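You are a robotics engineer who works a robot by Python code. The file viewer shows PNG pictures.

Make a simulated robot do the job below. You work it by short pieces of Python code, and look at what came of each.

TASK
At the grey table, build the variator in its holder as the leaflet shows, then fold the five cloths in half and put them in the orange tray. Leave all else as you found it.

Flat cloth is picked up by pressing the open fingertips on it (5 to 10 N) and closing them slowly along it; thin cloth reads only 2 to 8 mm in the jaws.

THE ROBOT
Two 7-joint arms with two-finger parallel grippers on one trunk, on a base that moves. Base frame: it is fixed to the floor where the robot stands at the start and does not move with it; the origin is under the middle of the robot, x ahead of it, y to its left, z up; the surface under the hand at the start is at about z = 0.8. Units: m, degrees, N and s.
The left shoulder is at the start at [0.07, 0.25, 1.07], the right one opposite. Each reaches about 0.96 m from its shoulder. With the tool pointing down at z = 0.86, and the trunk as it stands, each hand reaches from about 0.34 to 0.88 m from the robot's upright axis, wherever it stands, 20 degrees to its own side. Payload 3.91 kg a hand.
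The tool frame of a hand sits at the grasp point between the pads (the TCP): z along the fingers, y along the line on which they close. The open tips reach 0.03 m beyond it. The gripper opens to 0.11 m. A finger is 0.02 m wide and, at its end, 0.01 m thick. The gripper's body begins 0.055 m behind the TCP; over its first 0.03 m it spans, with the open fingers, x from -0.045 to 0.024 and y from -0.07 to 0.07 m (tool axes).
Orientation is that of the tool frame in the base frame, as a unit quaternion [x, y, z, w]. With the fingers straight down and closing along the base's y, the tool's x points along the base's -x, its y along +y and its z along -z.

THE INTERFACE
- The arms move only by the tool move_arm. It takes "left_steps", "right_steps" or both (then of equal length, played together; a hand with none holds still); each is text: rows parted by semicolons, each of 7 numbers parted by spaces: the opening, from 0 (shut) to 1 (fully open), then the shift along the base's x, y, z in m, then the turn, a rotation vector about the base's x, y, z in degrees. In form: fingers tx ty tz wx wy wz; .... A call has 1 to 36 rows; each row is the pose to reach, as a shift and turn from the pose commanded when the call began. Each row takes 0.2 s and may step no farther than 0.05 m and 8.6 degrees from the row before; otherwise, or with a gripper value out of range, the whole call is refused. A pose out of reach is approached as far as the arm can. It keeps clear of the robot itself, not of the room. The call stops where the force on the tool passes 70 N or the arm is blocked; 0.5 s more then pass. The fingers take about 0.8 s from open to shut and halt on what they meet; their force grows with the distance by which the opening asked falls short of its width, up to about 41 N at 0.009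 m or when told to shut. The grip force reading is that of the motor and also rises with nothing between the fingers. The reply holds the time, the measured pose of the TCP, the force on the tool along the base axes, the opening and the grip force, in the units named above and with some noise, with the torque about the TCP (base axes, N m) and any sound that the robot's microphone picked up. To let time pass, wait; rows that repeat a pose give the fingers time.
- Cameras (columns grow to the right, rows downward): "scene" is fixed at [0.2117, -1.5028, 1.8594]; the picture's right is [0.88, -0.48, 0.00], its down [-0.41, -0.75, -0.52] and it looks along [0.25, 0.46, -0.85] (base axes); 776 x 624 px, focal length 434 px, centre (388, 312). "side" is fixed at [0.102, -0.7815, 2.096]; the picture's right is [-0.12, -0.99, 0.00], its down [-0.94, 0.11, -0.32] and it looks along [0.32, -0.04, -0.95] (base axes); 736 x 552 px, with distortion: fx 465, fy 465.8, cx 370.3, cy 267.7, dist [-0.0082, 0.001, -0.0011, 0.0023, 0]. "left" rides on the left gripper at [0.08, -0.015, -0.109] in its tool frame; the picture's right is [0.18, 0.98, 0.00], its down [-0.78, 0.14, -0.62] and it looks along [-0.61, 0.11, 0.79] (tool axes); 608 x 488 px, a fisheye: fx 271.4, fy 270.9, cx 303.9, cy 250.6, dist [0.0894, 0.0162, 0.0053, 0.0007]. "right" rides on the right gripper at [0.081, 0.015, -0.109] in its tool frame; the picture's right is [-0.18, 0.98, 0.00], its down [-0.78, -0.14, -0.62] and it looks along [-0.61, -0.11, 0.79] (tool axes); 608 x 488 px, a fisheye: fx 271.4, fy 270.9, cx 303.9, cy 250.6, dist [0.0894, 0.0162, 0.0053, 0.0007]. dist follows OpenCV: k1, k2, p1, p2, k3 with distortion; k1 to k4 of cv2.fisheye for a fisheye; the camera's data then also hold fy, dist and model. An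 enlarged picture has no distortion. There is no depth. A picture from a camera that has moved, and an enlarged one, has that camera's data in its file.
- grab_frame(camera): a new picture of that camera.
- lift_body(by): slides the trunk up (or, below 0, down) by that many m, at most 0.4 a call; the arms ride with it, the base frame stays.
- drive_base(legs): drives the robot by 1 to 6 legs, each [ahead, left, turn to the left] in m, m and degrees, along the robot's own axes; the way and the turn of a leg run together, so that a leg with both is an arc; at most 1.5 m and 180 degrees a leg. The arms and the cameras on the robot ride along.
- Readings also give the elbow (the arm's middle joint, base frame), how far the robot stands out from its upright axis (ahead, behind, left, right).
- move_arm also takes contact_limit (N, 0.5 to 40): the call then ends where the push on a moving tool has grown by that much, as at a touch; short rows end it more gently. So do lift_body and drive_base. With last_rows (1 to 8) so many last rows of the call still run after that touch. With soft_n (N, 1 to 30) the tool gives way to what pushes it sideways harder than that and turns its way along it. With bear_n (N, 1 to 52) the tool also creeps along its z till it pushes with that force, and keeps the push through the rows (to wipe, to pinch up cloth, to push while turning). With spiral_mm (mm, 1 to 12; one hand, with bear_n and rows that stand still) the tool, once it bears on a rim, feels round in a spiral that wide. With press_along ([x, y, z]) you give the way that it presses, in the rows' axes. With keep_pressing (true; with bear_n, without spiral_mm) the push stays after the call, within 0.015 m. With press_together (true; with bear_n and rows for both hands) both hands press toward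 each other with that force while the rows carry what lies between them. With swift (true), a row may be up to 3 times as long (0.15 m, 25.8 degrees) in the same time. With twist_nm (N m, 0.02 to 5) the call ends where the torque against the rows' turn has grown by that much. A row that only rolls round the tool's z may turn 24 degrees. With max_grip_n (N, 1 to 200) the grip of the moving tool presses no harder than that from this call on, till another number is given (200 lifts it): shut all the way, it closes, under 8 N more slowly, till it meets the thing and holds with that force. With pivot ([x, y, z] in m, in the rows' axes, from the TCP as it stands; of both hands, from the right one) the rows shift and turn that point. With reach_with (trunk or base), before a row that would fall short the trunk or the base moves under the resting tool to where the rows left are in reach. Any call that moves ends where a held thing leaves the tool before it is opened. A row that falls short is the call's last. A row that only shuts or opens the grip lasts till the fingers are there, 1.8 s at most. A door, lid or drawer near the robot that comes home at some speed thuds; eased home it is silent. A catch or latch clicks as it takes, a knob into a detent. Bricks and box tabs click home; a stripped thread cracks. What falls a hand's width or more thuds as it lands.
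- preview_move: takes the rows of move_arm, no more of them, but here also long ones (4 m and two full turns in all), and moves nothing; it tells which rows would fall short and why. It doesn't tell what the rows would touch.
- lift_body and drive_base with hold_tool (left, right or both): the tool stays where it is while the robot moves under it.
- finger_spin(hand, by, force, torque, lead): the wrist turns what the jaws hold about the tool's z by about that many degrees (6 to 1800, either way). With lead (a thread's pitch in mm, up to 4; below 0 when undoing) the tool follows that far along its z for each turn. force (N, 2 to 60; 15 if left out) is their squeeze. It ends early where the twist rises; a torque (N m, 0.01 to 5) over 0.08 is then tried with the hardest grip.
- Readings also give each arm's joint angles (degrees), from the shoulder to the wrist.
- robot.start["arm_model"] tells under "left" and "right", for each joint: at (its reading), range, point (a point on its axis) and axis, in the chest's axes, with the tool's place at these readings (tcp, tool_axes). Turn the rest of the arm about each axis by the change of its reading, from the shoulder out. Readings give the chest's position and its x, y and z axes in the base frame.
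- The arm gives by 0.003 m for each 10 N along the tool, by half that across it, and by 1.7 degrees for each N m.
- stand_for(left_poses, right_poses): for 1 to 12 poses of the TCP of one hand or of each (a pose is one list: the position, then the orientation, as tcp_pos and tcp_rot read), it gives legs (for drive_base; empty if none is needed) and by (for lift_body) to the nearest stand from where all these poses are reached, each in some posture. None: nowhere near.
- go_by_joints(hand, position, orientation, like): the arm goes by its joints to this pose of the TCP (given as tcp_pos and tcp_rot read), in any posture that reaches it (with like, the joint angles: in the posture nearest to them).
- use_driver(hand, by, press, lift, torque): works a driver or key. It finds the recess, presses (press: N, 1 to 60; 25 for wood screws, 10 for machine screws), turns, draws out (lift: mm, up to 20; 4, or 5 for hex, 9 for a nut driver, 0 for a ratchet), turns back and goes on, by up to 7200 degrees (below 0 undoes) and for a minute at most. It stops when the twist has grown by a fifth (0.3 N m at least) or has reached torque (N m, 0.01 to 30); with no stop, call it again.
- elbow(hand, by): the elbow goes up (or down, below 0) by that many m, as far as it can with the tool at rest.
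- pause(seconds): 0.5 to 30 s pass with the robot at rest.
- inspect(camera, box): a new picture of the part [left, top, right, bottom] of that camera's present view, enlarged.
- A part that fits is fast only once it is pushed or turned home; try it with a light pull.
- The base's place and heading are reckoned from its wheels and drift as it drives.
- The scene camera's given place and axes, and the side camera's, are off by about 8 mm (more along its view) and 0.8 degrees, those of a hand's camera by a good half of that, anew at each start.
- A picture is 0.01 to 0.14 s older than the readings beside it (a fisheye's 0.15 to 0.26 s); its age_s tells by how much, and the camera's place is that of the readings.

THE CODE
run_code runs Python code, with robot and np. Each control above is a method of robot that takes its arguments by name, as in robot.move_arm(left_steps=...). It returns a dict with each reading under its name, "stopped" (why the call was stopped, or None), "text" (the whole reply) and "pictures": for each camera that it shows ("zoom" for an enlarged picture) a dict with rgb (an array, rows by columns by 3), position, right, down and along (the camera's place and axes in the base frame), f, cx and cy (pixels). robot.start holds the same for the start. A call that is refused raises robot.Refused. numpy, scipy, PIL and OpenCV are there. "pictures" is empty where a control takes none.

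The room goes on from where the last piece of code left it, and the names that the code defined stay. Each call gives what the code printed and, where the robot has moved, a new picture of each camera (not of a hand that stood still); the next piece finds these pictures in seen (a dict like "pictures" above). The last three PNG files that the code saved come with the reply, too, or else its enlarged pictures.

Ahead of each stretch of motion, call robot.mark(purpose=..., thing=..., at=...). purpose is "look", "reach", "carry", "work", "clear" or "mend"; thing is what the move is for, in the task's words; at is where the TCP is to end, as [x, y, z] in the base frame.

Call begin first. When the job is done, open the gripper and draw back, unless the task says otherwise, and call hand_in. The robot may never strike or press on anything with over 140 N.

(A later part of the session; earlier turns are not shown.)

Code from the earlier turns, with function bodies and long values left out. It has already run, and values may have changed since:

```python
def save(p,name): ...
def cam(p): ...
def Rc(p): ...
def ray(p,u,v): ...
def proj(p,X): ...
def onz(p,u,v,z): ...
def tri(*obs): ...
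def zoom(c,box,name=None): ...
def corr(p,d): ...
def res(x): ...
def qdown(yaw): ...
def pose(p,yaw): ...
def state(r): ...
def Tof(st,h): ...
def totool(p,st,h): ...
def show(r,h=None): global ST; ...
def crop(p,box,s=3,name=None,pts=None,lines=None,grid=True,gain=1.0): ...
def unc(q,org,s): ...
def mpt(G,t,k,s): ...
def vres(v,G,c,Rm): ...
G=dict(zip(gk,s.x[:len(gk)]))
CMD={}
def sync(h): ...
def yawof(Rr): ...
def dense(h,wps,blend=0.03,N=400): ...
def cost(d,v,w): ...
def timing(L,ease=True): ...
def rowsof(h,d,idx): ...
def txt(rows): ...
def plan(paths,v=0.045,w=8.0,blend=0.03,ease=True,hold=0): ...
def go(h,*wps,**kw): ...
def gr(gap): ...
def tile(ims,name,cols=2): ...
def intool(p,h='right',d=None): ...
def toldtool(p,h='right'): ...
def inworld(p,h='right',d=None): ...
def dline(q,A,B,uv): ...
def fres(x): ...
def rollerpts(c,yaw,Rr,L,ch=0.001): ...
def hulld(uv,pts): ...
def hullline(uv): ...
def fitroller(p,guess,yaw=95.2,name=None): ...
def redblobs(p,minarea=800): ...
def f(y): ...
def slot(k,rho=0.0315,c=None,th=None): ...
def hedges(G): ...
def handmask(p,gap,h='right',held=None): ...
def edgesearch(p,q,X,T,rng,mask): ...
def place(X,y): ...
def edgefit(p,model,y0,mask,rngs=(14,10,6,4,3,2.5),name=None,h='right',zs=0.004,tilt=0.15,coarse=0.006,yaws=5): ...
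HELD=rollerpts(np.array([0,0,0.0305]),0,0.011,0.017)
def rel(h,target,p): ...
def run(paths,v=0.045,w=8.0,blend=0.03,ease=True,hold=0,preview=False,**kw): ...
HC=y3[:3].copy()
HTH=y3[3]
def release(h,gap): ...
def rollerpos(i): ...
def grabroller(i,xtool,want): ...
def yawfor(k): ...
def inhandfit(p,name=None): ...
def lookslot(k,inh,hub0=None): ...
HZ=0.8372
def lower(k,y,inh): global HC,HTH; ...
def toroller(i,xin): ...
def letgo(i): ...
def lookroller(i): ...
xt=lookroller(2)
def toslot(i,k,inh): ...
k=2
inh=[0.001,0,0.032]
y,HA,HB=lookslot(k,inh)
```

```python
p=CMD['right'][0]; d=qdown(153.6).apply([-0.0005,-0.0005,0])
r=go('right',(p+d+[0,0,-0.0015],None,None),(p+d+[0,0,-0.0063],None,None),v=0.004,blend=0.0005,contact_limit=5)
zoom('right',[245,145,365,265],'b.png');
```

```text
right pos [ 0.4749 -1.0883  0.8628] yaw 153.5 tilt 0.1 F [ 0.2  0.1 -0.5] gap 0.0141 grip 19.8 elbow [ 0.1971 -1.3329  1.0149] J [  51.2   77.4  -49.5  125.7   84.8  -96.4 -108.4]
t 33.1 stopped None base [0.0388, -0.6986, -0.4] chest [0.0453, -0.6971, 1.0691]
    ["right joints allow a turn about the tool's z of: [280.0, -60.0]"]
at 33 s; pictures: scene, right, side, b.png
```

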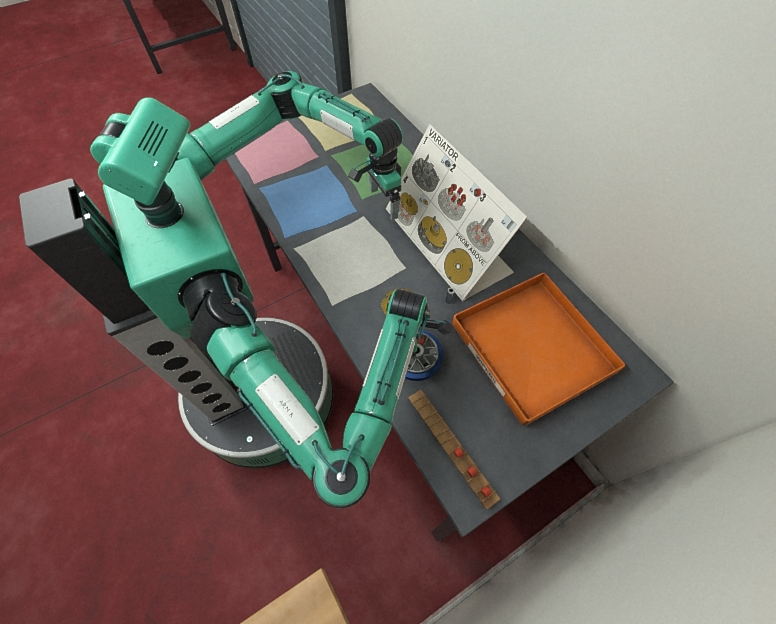

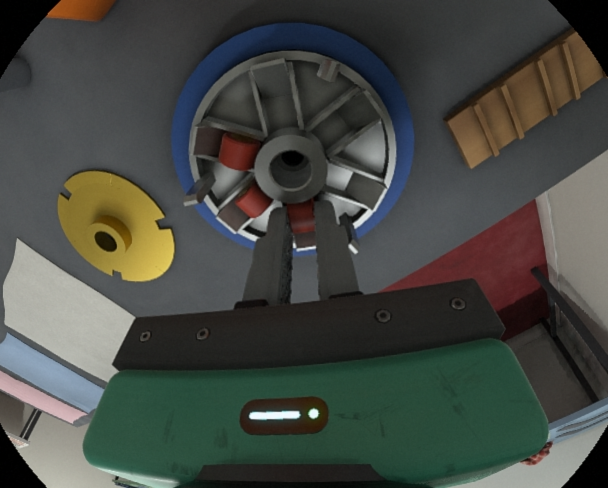

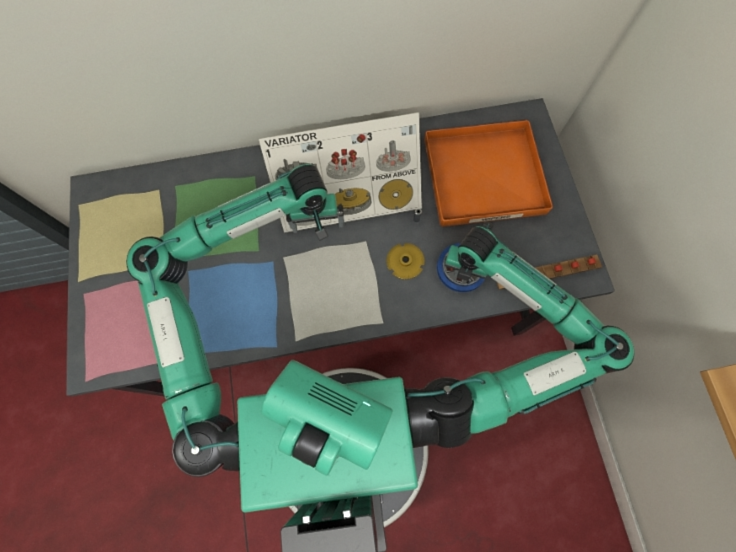

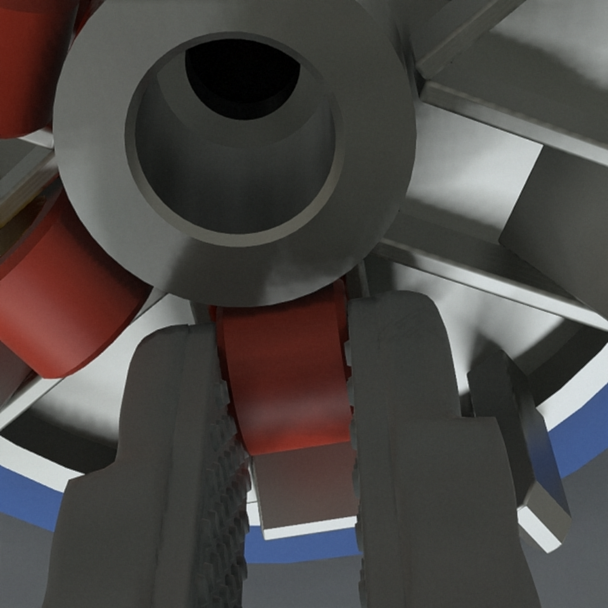

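```python
y3=letgo(2); HC=np.r_[y3[:2],HZ]; HTH=y3[3]
r=toroller(3,-0.0015)
xt=lookroller(3)
zoom('scene',[385,320,450,385],'b.png');
```

```text
right pos [ 0.4746 -1.0886  0.8624] yaw 153.5 tilt 0.2 F [ 0.2  0.1 -0.2] gap 0.019 grip 0.0 elbow [ 0.1969 -1.3328  1.0161] J [  51.1   77.5  -49.5  125.7   84.8  -96.3 -108.5]
t 33.6 stopped None base [0.0388, -0.6986, -0.4] chest [0.0453, -0.6971, 1.0691]
    ["right joints allow a turn about the tool's z of: [280.0, -60.0]"]
fit [ 0.5037 -1.1031  0.837  33.9948  0.0052  0.0075] n 373 med 0.36
right pos [ 0.4624 -1.3725  0.8485] yaw 95.3 tilt 0.1 F [-0.2  0.2  0. ] gap 0.0304 grip 0.1 elbow [ 0.0949 -1.3439  1.102 ] J [ 43.7  97.1 -53.1  94.8  94.4 -80.3 -96.3]
t 36.5 stopped None base [0.0388, -0.6986, -0.4] chest [0.0447, -0.6977, 1.069]
    ["right joints allow a turn about the tool's z of: [260.0, -70.0]"]
roller [ 0.4628 -1.3705  0.8164 94.9123] rms 0.84
in tool [-0.0021 -0.0006  0.032 ]
at 37 s; pictures: scene, right, side, a.png, b.png
```

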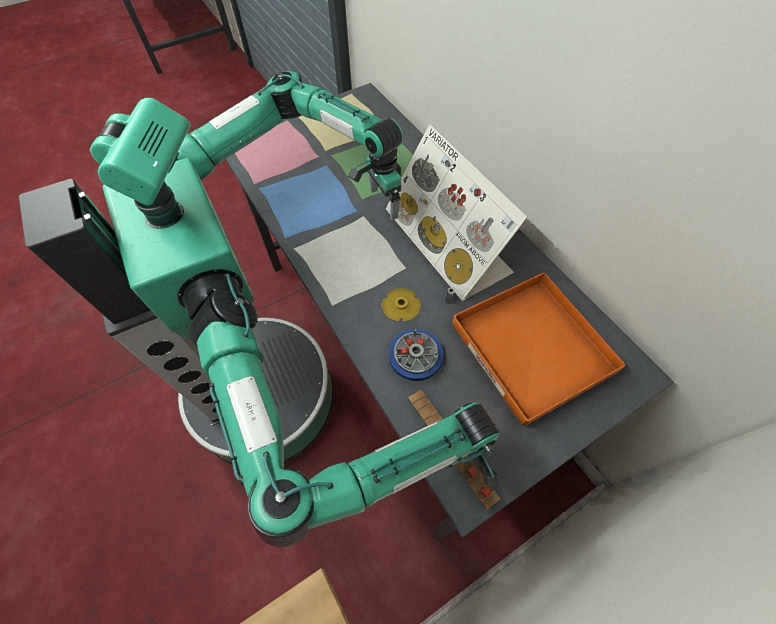

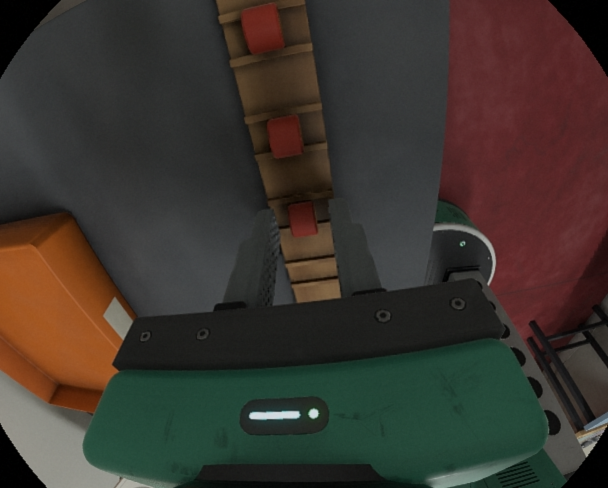

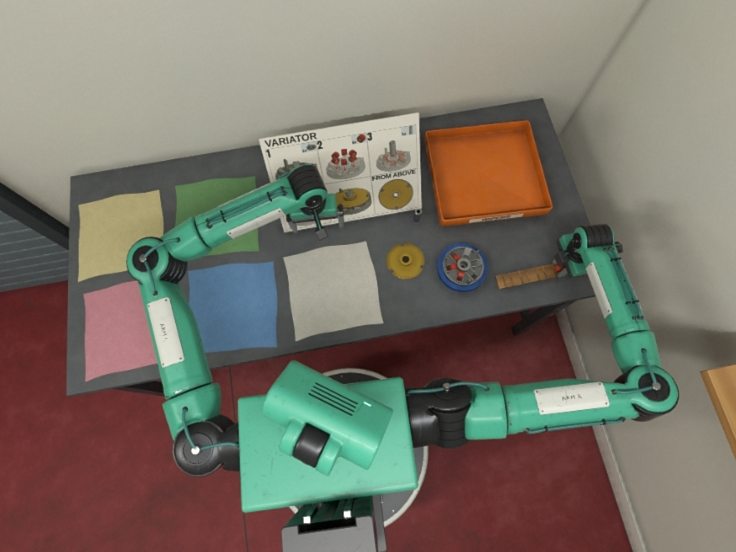

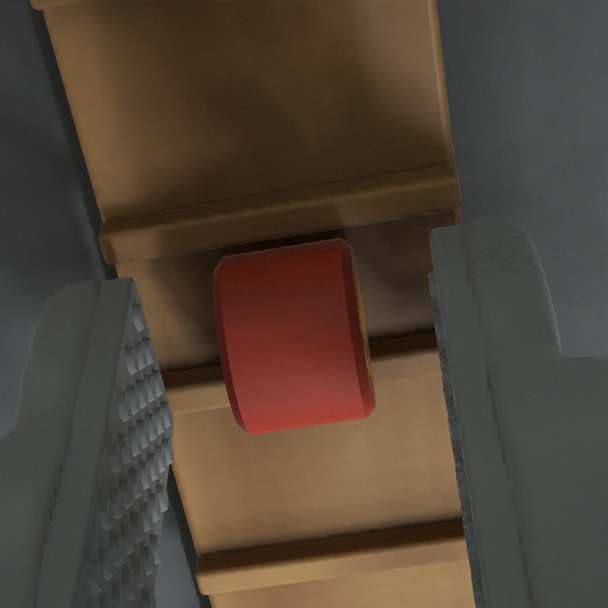

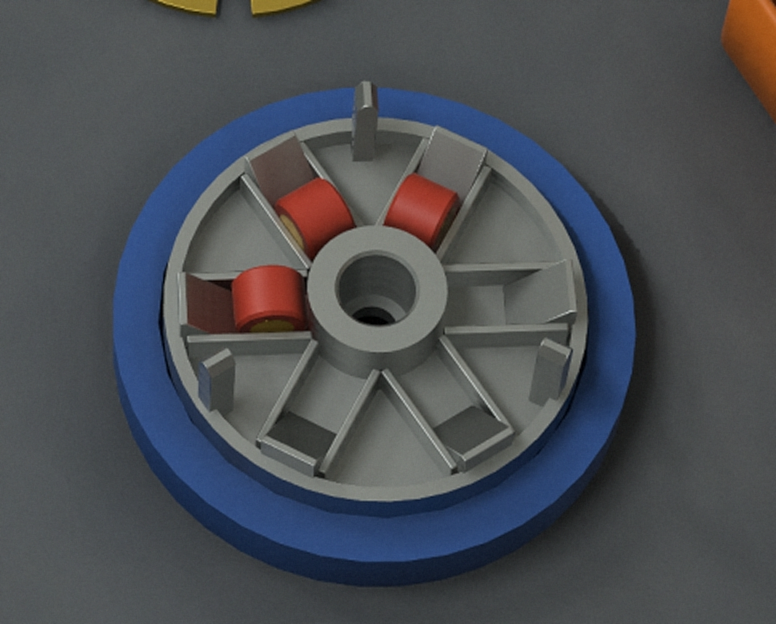

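```python
def toslot(i,k,inh):
    yaw=yawfor(k); tg=slot(k,0.031)-qdown(yaw).apply(inh); p=CMD['right'][0]
    robot.mark(purpose='carry',thing='roller %d'%(i+1),at=list(tg))
    return go('right',([p[0],p[1],0.912],None,None),([tg[0],tg[1],0.918],yaw,None),([tg[0],tg[1],0.8755],None,None),v=0.04,blend=[0.035,0.018],hold=2)
k=3; inh=[-0.001,0,0.032]
r=grabroller(3,xt,inh)
r=toslot(3,k,inh)
y,HA,HB=lookslot(k,inh)
```

```text
shift [0.0005 0.0011 0.    ]
right pos [ 0.4632 -1.3714  0.8487] yaw 95.3 tilt 0.2 F [-0.4  0.6  0.2] gap 0.0143 grip 16.6 elbow [ 0.0949 -1.3439  1.102 ] J [ 43.7  97.1 -53.1  95.1  94.2 -80.1 -96.1]
t 37.4 stopped None base [0.0388, -0.6986, -0.4] chest [0.0447, -0.6977, 1.069]
    ["right joints allow a turn about the tool's z of: [260.0, -70.0]"]
right pos [ 0.4773 -1.1214  0.8747] yaw 33.8 tilt 0.2 F [ 0.2  0.2 -0.1] gap 0.0141 grip 20.2 elbow [ 0.1771 -1.3391  1.0323] J [ 51.2  81.2 -48.4 123.2  86.9 -95.7   5.7]
t 40.3 stopped None base [0.0388, -0.6986, -0.4] chest [0.0451, -0.6972, 1.0686]
    ["right joints allow a turn about the tool's z of: [160.0, -170.0]"]
fit [ 0.5037 -1.1021  0.8375 34.0349  0.0037 -0.0125] n 224 med 0.27
slot in tool [-0.0013  0.0011  0.0449] yaw off 0.18848429431783842
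outline [-0.0113  0.0087]
at 40 s; pictures: scene, right, side, a.png, b.png
```

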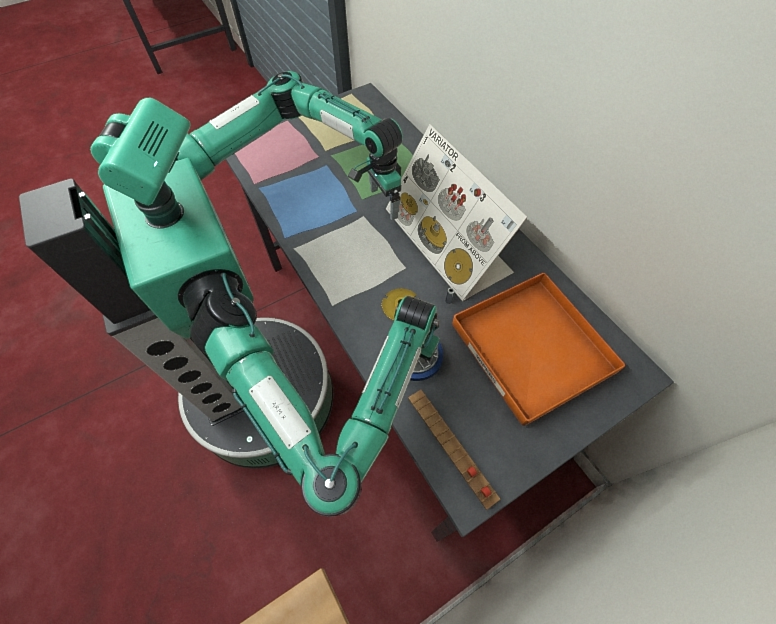

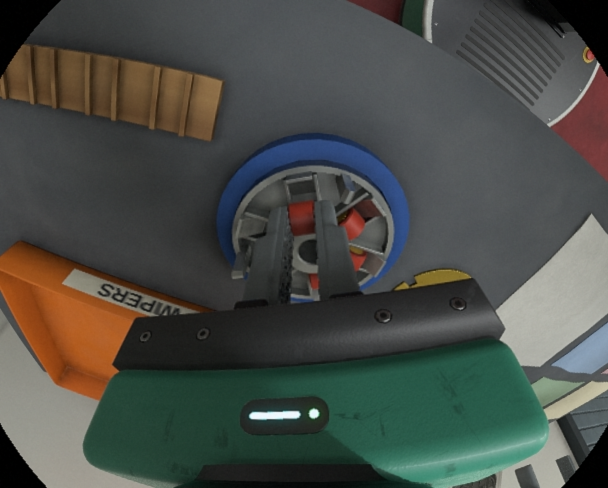

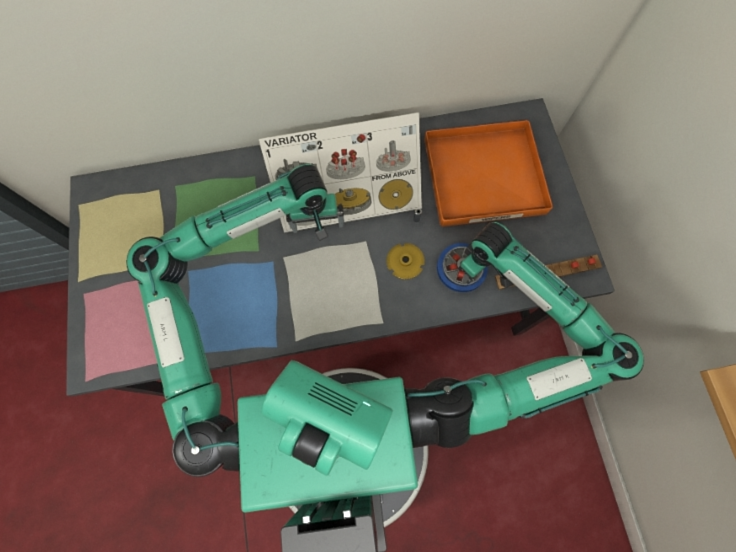

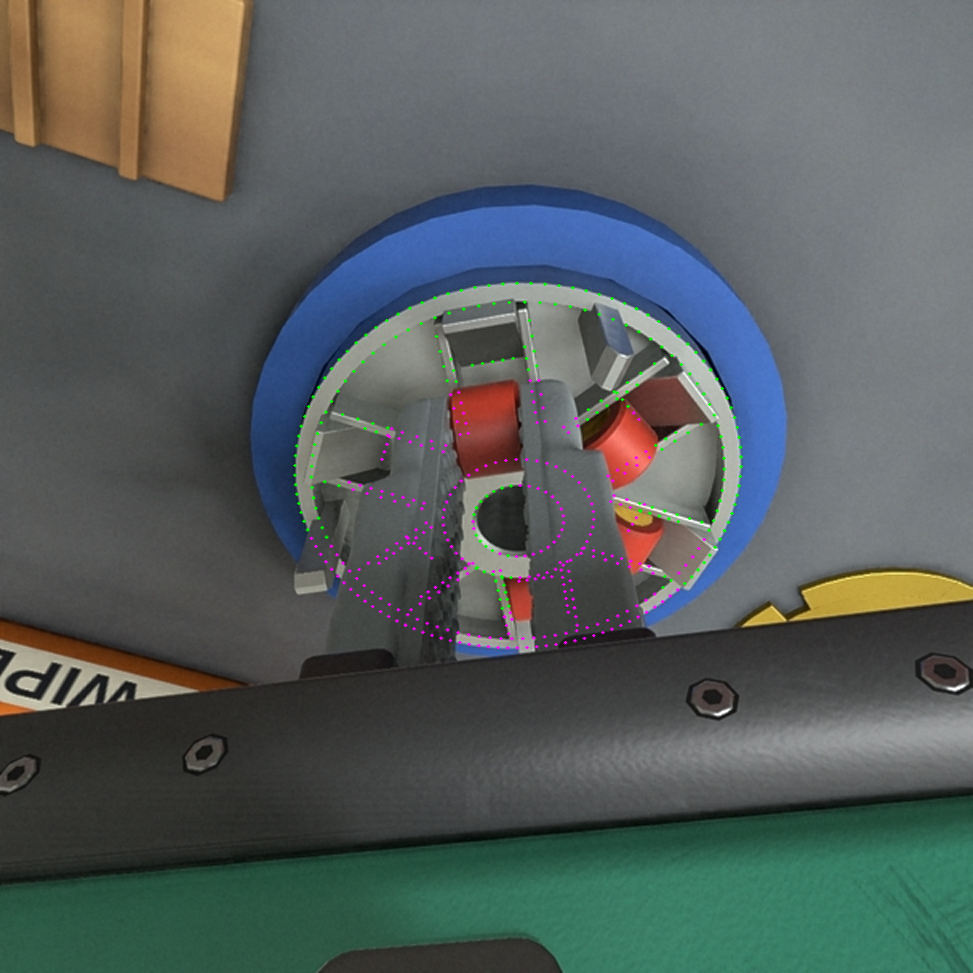

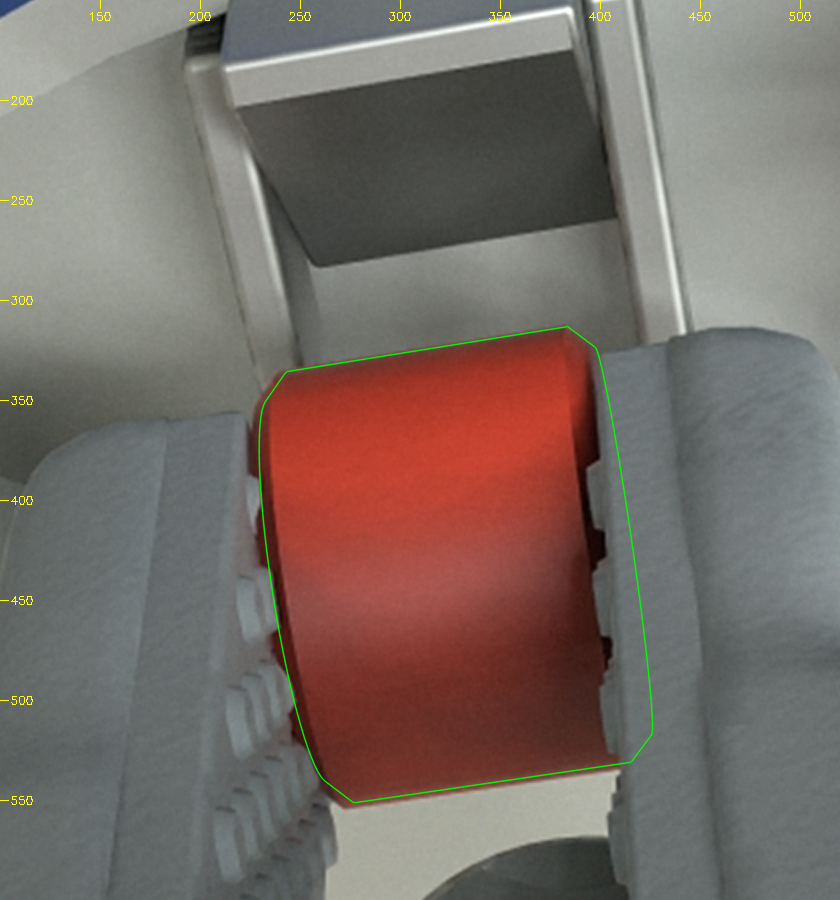

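```python
def lower(k,y,inh):
    global HC,HTH
    HC=np.r_[y[:2],HZ]; HTH=y[3]
    Rt=toldtool(HA)[1]; tg=slot(k,0.031)-Rt@np.array(inh)+[0,0,0.0002]; p=CMD['right'][0]; print('target',tg,'shift',tg-p)
    r=go('right',(np.r_[tg[:2],p[2]-0.002],None,None),(tg,None,None),v=0.005,blend=0.001,contact_limit=5)
    H3=zoom('right',[175,35,425,285] if k<3 else [200,120,420,320]); zoom('right',[245,145,365,265],'b.png')
    y3=edgefit(H3,hedges(G),np.r_[HC,HTH,0,0],handmask(H3,0.014,held=HELD),coarse=0.001)
    t,Rt=toldtool(H3); print('slot in tool',Rt.T@(slot(k,0.031,c=y3[:3],th=y3[3])-t))
    return r
r=lower(k,y,[-0.001,-0.0001,0.032])
```

```text
target [ 0.4772 -1.1199  0.8619] shift [-0.0001  0.0015 -0.0128]
right pos [ 0.477  -1.1202  0.8622] yaw 33.8 tilt 0.1 F [0.1 0.4 0. ] gap 0.0141 grip 20.3 elbow [ 0.1769 -1.339   1.0289] J [ 50.   81.  -49.1 123.2  85.6 -94.2   5.8]
t 41.5 stopped None base [0.0388, -0.6986, -0.4] chest [0.045, -0.6972, 1.0686]
    ["right joints allow a turn about the tool's z of: [160.0, -170.0]"]
fit [ 0.5031 -1.102   0.8365 33.8776  0.0163 -0.3735] n 197 med 0.33
slot in tool [-0.      0.0004  0.0335]
at 42 s; pictures: scene, right, side, b.png
```

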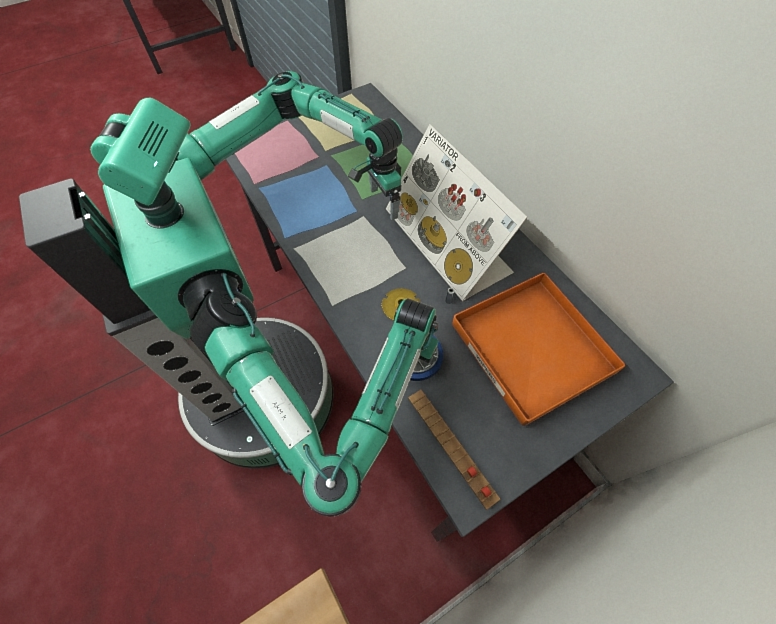

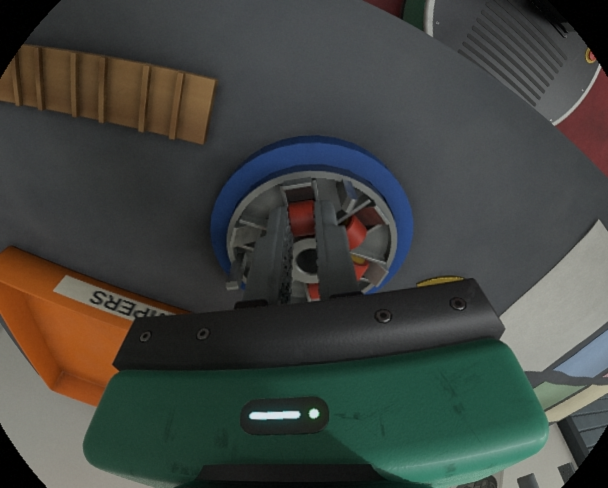

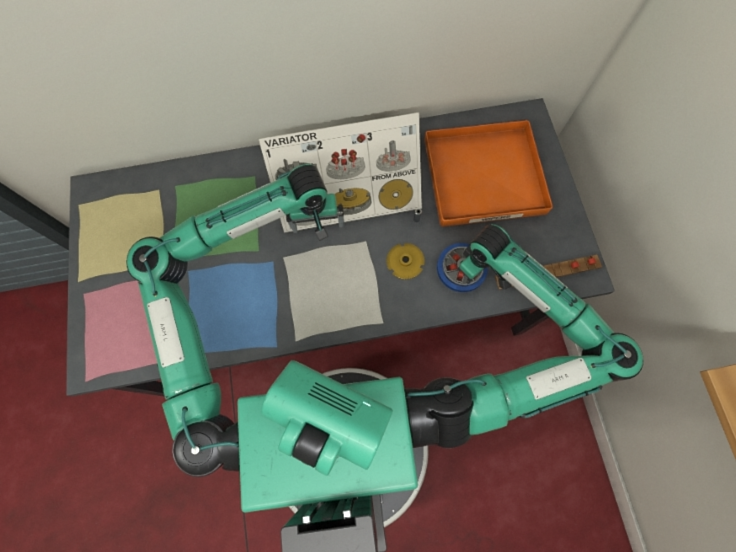

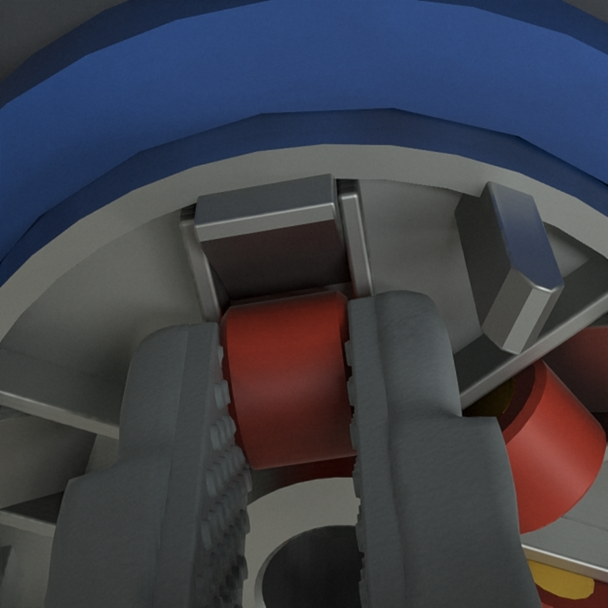

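```python
y3=letgo(3)
r=toroller(4,-0.0005)
xt=lookroller(4)
zoom('scene',[385,320,450,385],'b.png');
```

```text
right pos [ 0.4769 -1.1191  0.8621] yaw 33.8 tilt 0.1 F [0.1 0.3 0.1] gap 0.019 grip 0.0 elbow [ 0.1781 -1.3379  1.029 ] J [ 50.   80.9 -49.1 123.3  85.7 -94.2   5.9]
t 42.1 stopped None base [0.0388, -0.6986, -0.4] chest [0.0451, -0.6972, 1.0686]
    ["right joints allow a turn about the tool's z of: [160.0, -170.0]"]
fit [ 0.503  -1.1019  0.8379 33.9607  0.0052 -0.0176] n 195 med 0.25
right pos [ 0.4681 -1.4204  0.8488] yaw 95.2 tilt 0.2 F [0.  0.3 0.2] gap 0.0291 grip 0.0 elbow [ 0.105  -1.3449  1.0922] J [  43.6   95.   -51.9   85.9   94.2  -82.  -103.4]
t 45.2 stopped None base [0.0388, -0.6986, -0.4] chest [0.0449, -0.6979, 1.0686]
    ["right joints allow a turn about the tool's z of: [270.0, -60.0]"]
roller [ 0.4682 -1.4204  0.8175 94.6993] rms 0.81
in tool [ 0.0001 -0.0004  0.0312]
at 45 s; pictures: scene, right, side, a.png, b.png
```

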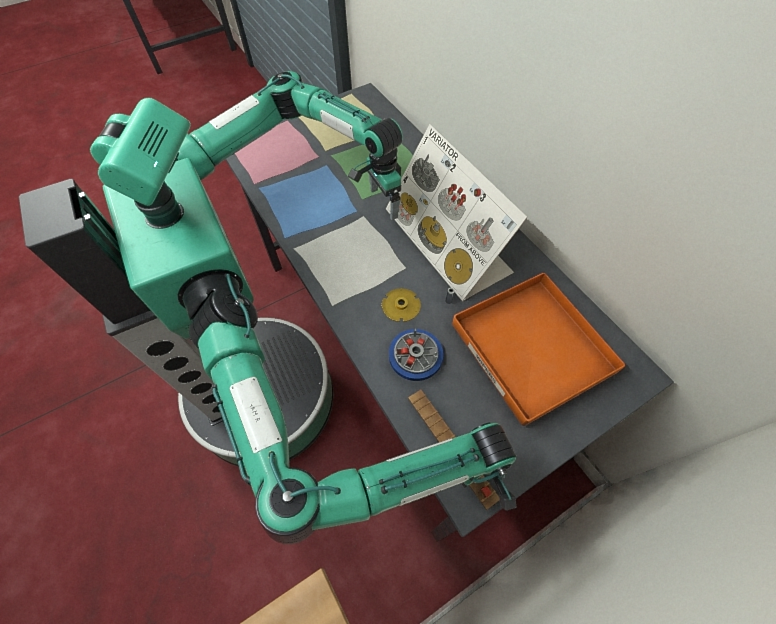

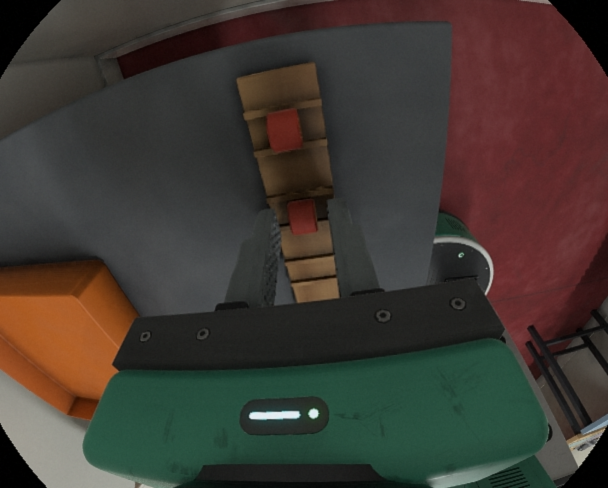

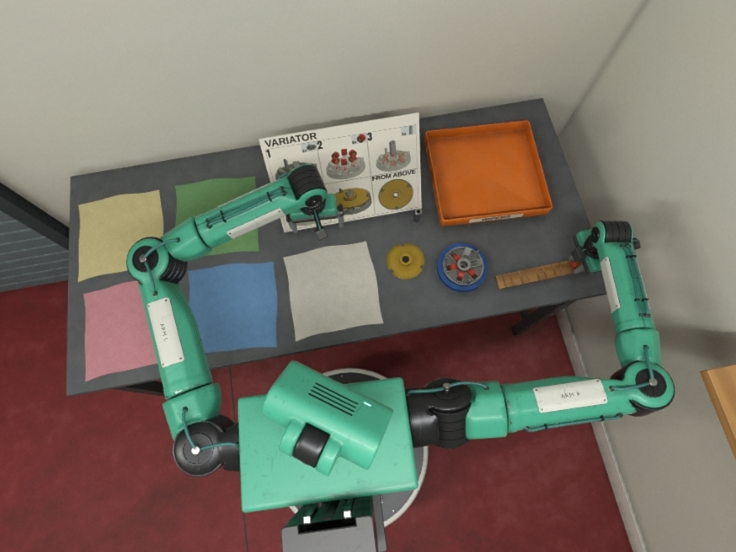

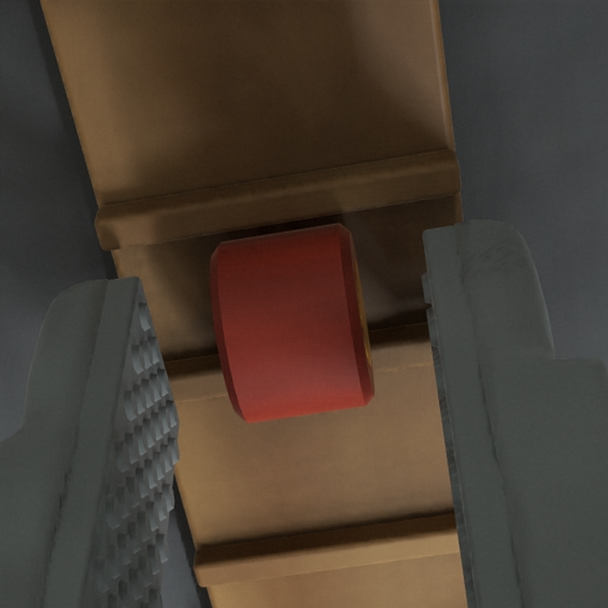

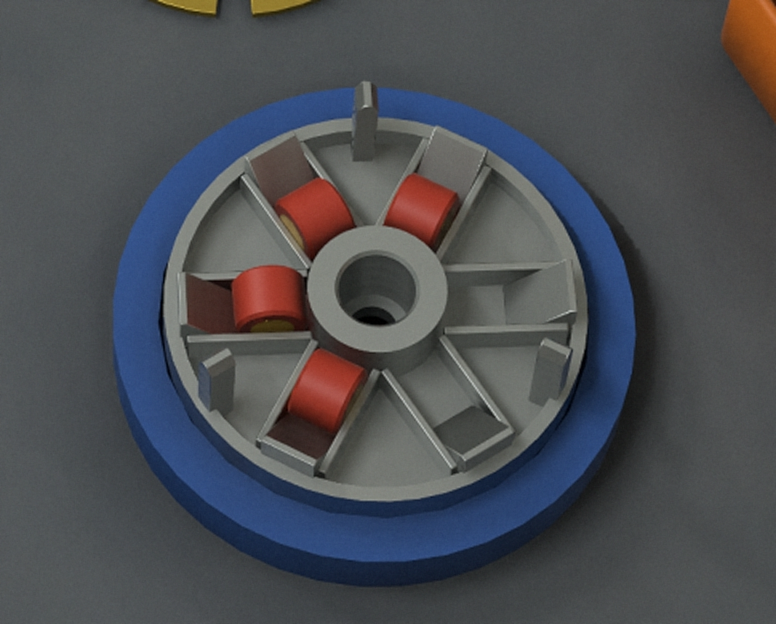

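```python
k=5; inh=[-0.001,0,0.032]
r=grabroller(4,xt,inh)
r=toslot(4,k,inh)
y,HA,HB=lookslot(k,inh)
```

```text
shift [ 0.0005 -0.0011  0.0008]
right pos [ 0.4685 -1.4213  0.8496] yaw 95.1 tilt 0.1 F [-0.3  0.2  0.7] gap 0.0143 grip 15.7 elbow [ 0.105  -1.3449  1.0922] J [  43.6   95.1  -51.9   85.8   94.2  -81.8 -103.6]
t 46.3 stopped None base [0.0388, -0.6986, -0.4] chest [0.0448, -0.6978, 1.0686]
    ["right joints allow a turn about the tool's z of: [270.0, -60.0]"]
right pos [ 0.5327 -1.1166  0.8758] yaw 154.0 tilt 0.2 F [ 0.2  0.1 -0.3] gap 0.0141 grip 19.8 elbow [ 0.229  -1.3211  0.998 ] J [  53.7   71.9  -47.4  114.4   83.4 -101.1 -116.4]
t 49.3 stopped None base [0.0388, -0.6986, -0.4] chest [0.0452, -0.697, 1.069]
    ["right joints allow a turn about the tool's z of: [290.0, -50.0]"]
fit [ 0.5038 -1.1025  0.8378 33.8116  0.0103 -0.004 ] n 231 med 0.27
slot in tool [-0.0013 -0.0002  0.0456] yaw off -0.18253500720709326
outline [-0.0109  0.009 ]
at 49 s; pictures: scene, right, side, a.png, b.png
```

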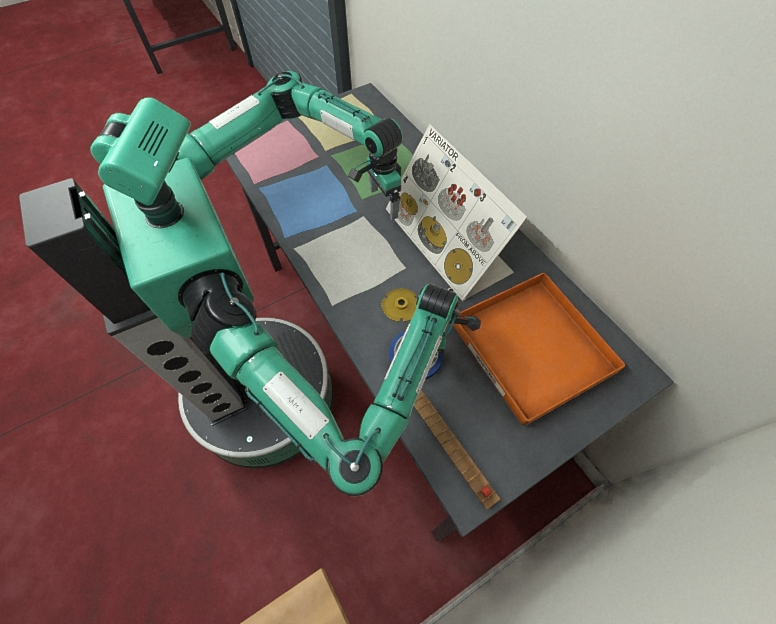

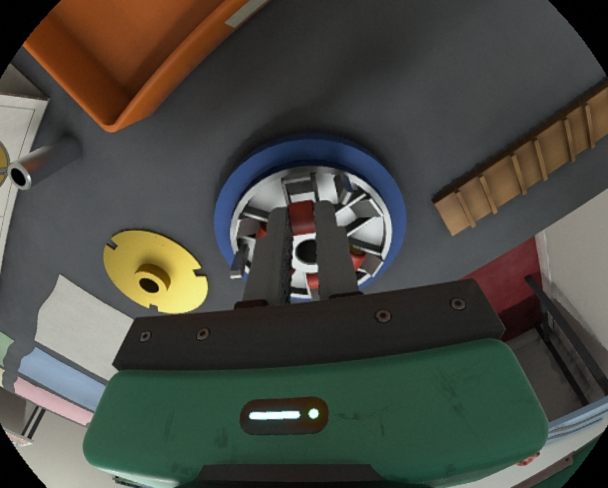

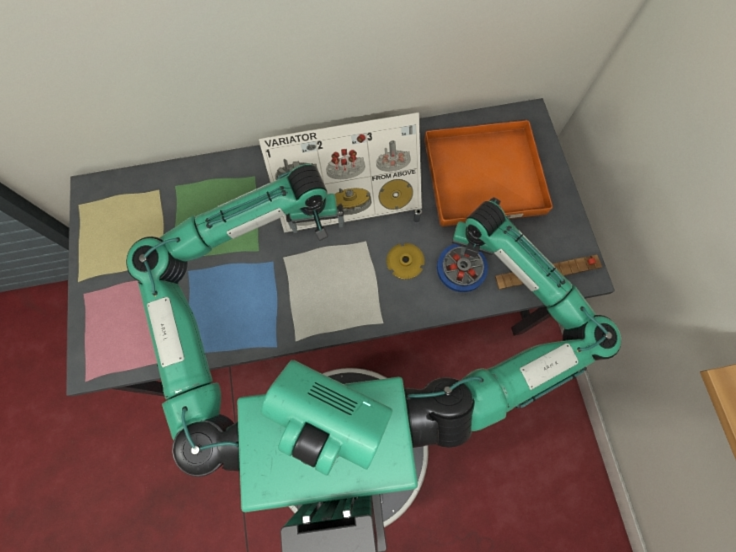

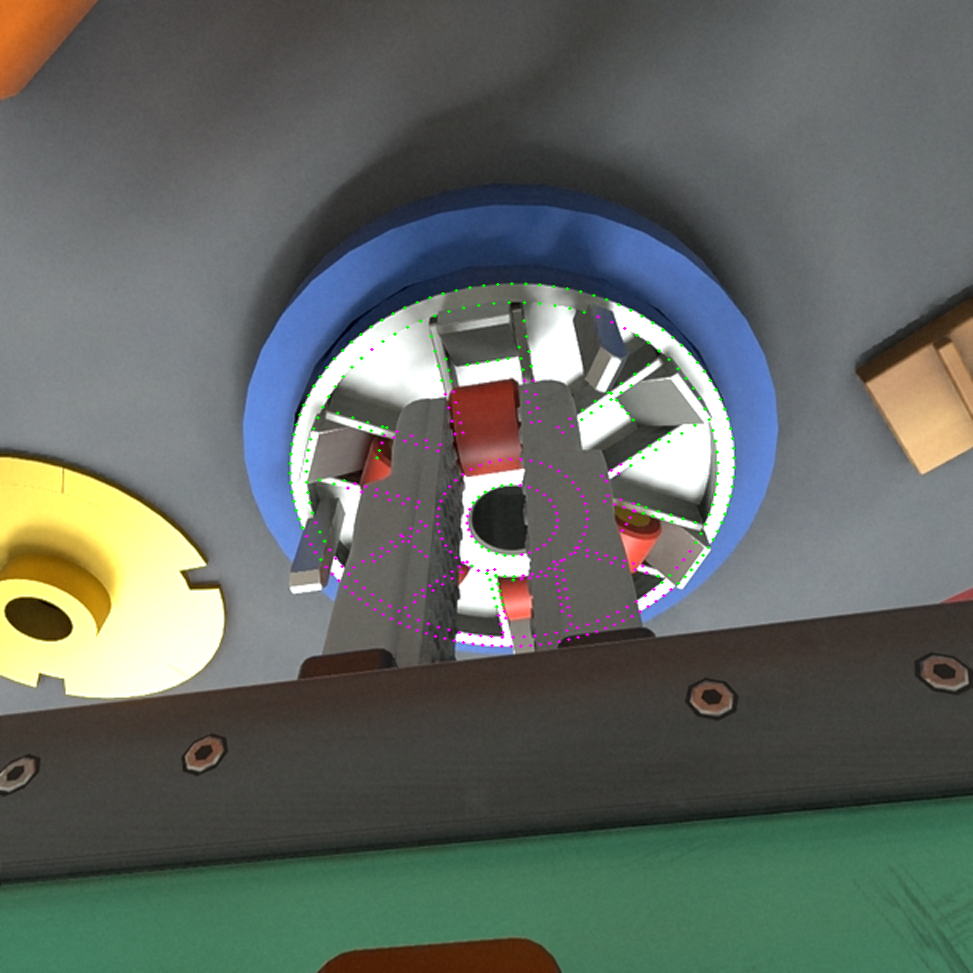

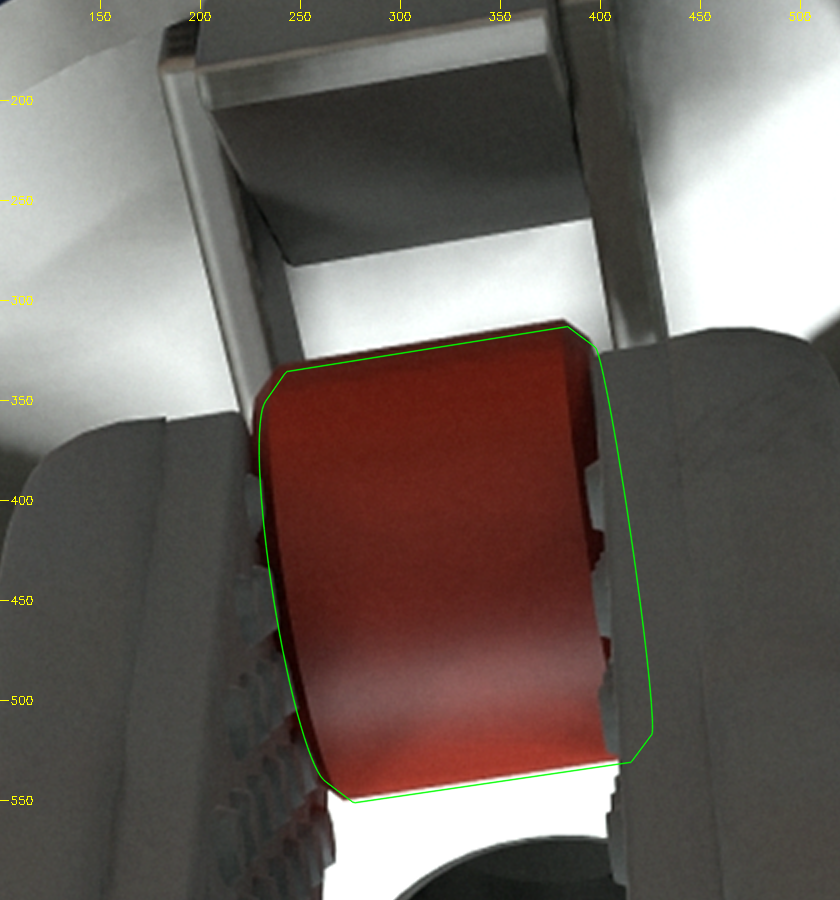

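```python
SLa=zoom('right',[0,120,100,220]); PLa=zoom('right',[95,215,215,325])
r=lower(k,y,[-0.0008,-0.0002,0.0323])
```

```text
target [ 0.5323 -1.1168  0.8622] shift [-0.0004 -0.0002 -0.0136]
right pos [ 0.532  -1.1165  0.8623] yaw 154.0 tilt 0.3 F [0.  0.2 0.1] gap 0.0141 grip 19.6 elbow [ 0.2259 -1.322   0.9959] J [  52.3   72.1  -47.9  114.4   82.4  -99.4 -116.5]
t 50.8 stopped None base [0.0388, -0.6986, -0.4] chest [0.0452, -0.6971, 1.069]
    ["right joints allow a turn about the tool's z of: [290.0, -50.0]"]
fit [ 0.504  -1.1029  0.8372 33.4775  0.2157  0.0111] n 181 med 0.27
slot in tool [-0.0005 -0.0001  0.0327]
at 51 s; pictures: scene, right, side, b.png
```

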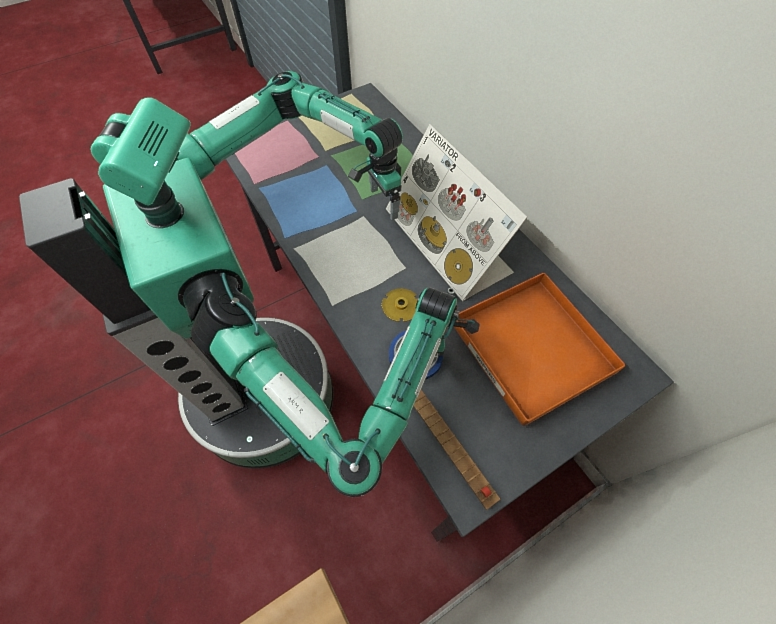

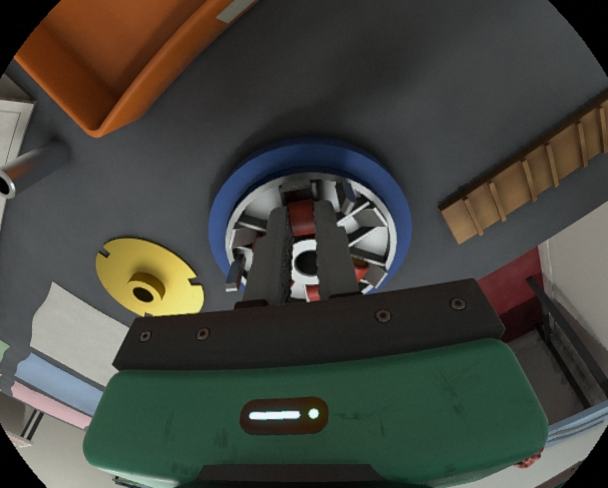

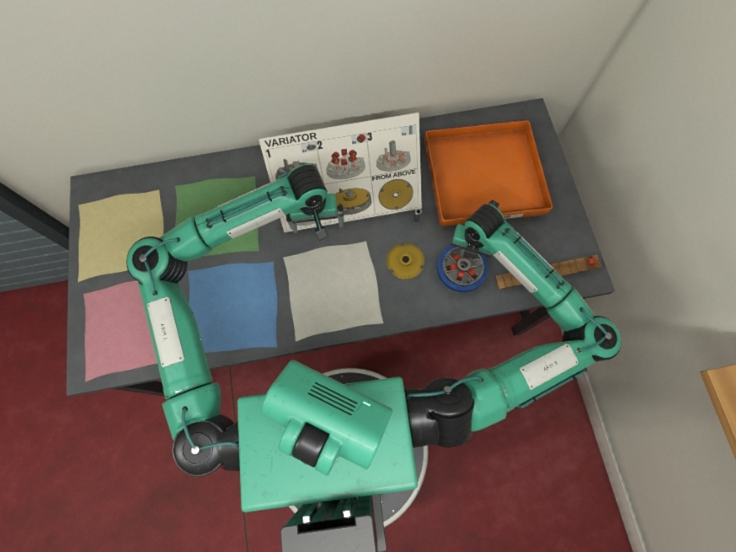

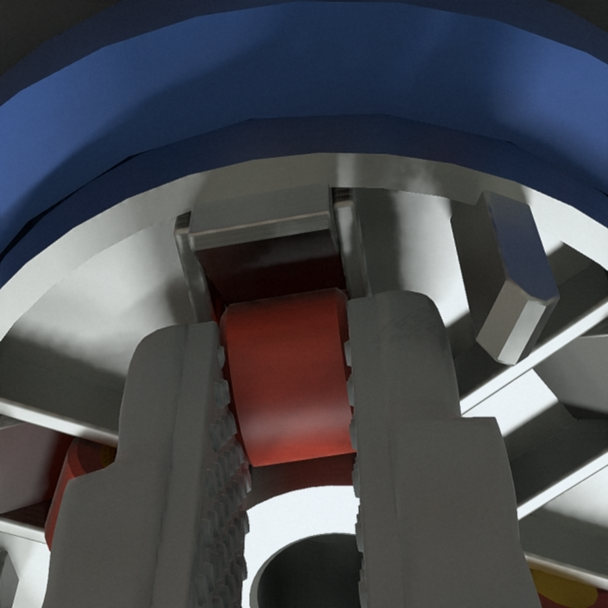

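```python
y3=letgo(4)
r=toroller(5,-0.001)
xt=lookroller(5)
zoom('scene',[385,320,450,385],'b.png');
```

```text
right pos [ 0.532  -1.117   0.8617] yaw 154.0 tilt 0.3 F [0.  0.  0.3] gap 0.019 grip 0.1 elbow [ 0.2259 -1.322   0.9959] J [  52.2   72.1  -47.9  114.3   82.4  -99.3 -116.7]
t 51.4 stopped None base [0.0388, -0.6986, -0.4] chest [0.0451, -0.6971, 1.069]
    ["right joints allow a turn about the tool's z of: [290.0, -50.0]"]
fit [ 0.5035 -1.1036  0.8376 33.5531  0.0152 -0.0054] n 189 med 0.19
right pos [ 0.4721 -1.4714  0.8487] yaw 94.9 tilt 0.2 F [0.1 0.3 0.4] gap 0.0291 grip 0.1 elbow [ 0.1211 -1.346   1.0758] J [  42.2   91.7  -48.1   75.1   92.7  -84.5 -111.3]
t 54.9 stopped None base [0.0388, -0.6986, -0.4] chest [0.0447, -0.6979, 1.0689]
    ["right joints allow a turn about the tool's z of: [280.0, -60.0]"]
roller [ 0.4716 -1.472   0.8193 93.8482] rms 1.42
in tool [0.0006 0.0006 0.0294]
at 55 s; pictures: scene, right, side, a.png, b.png
```

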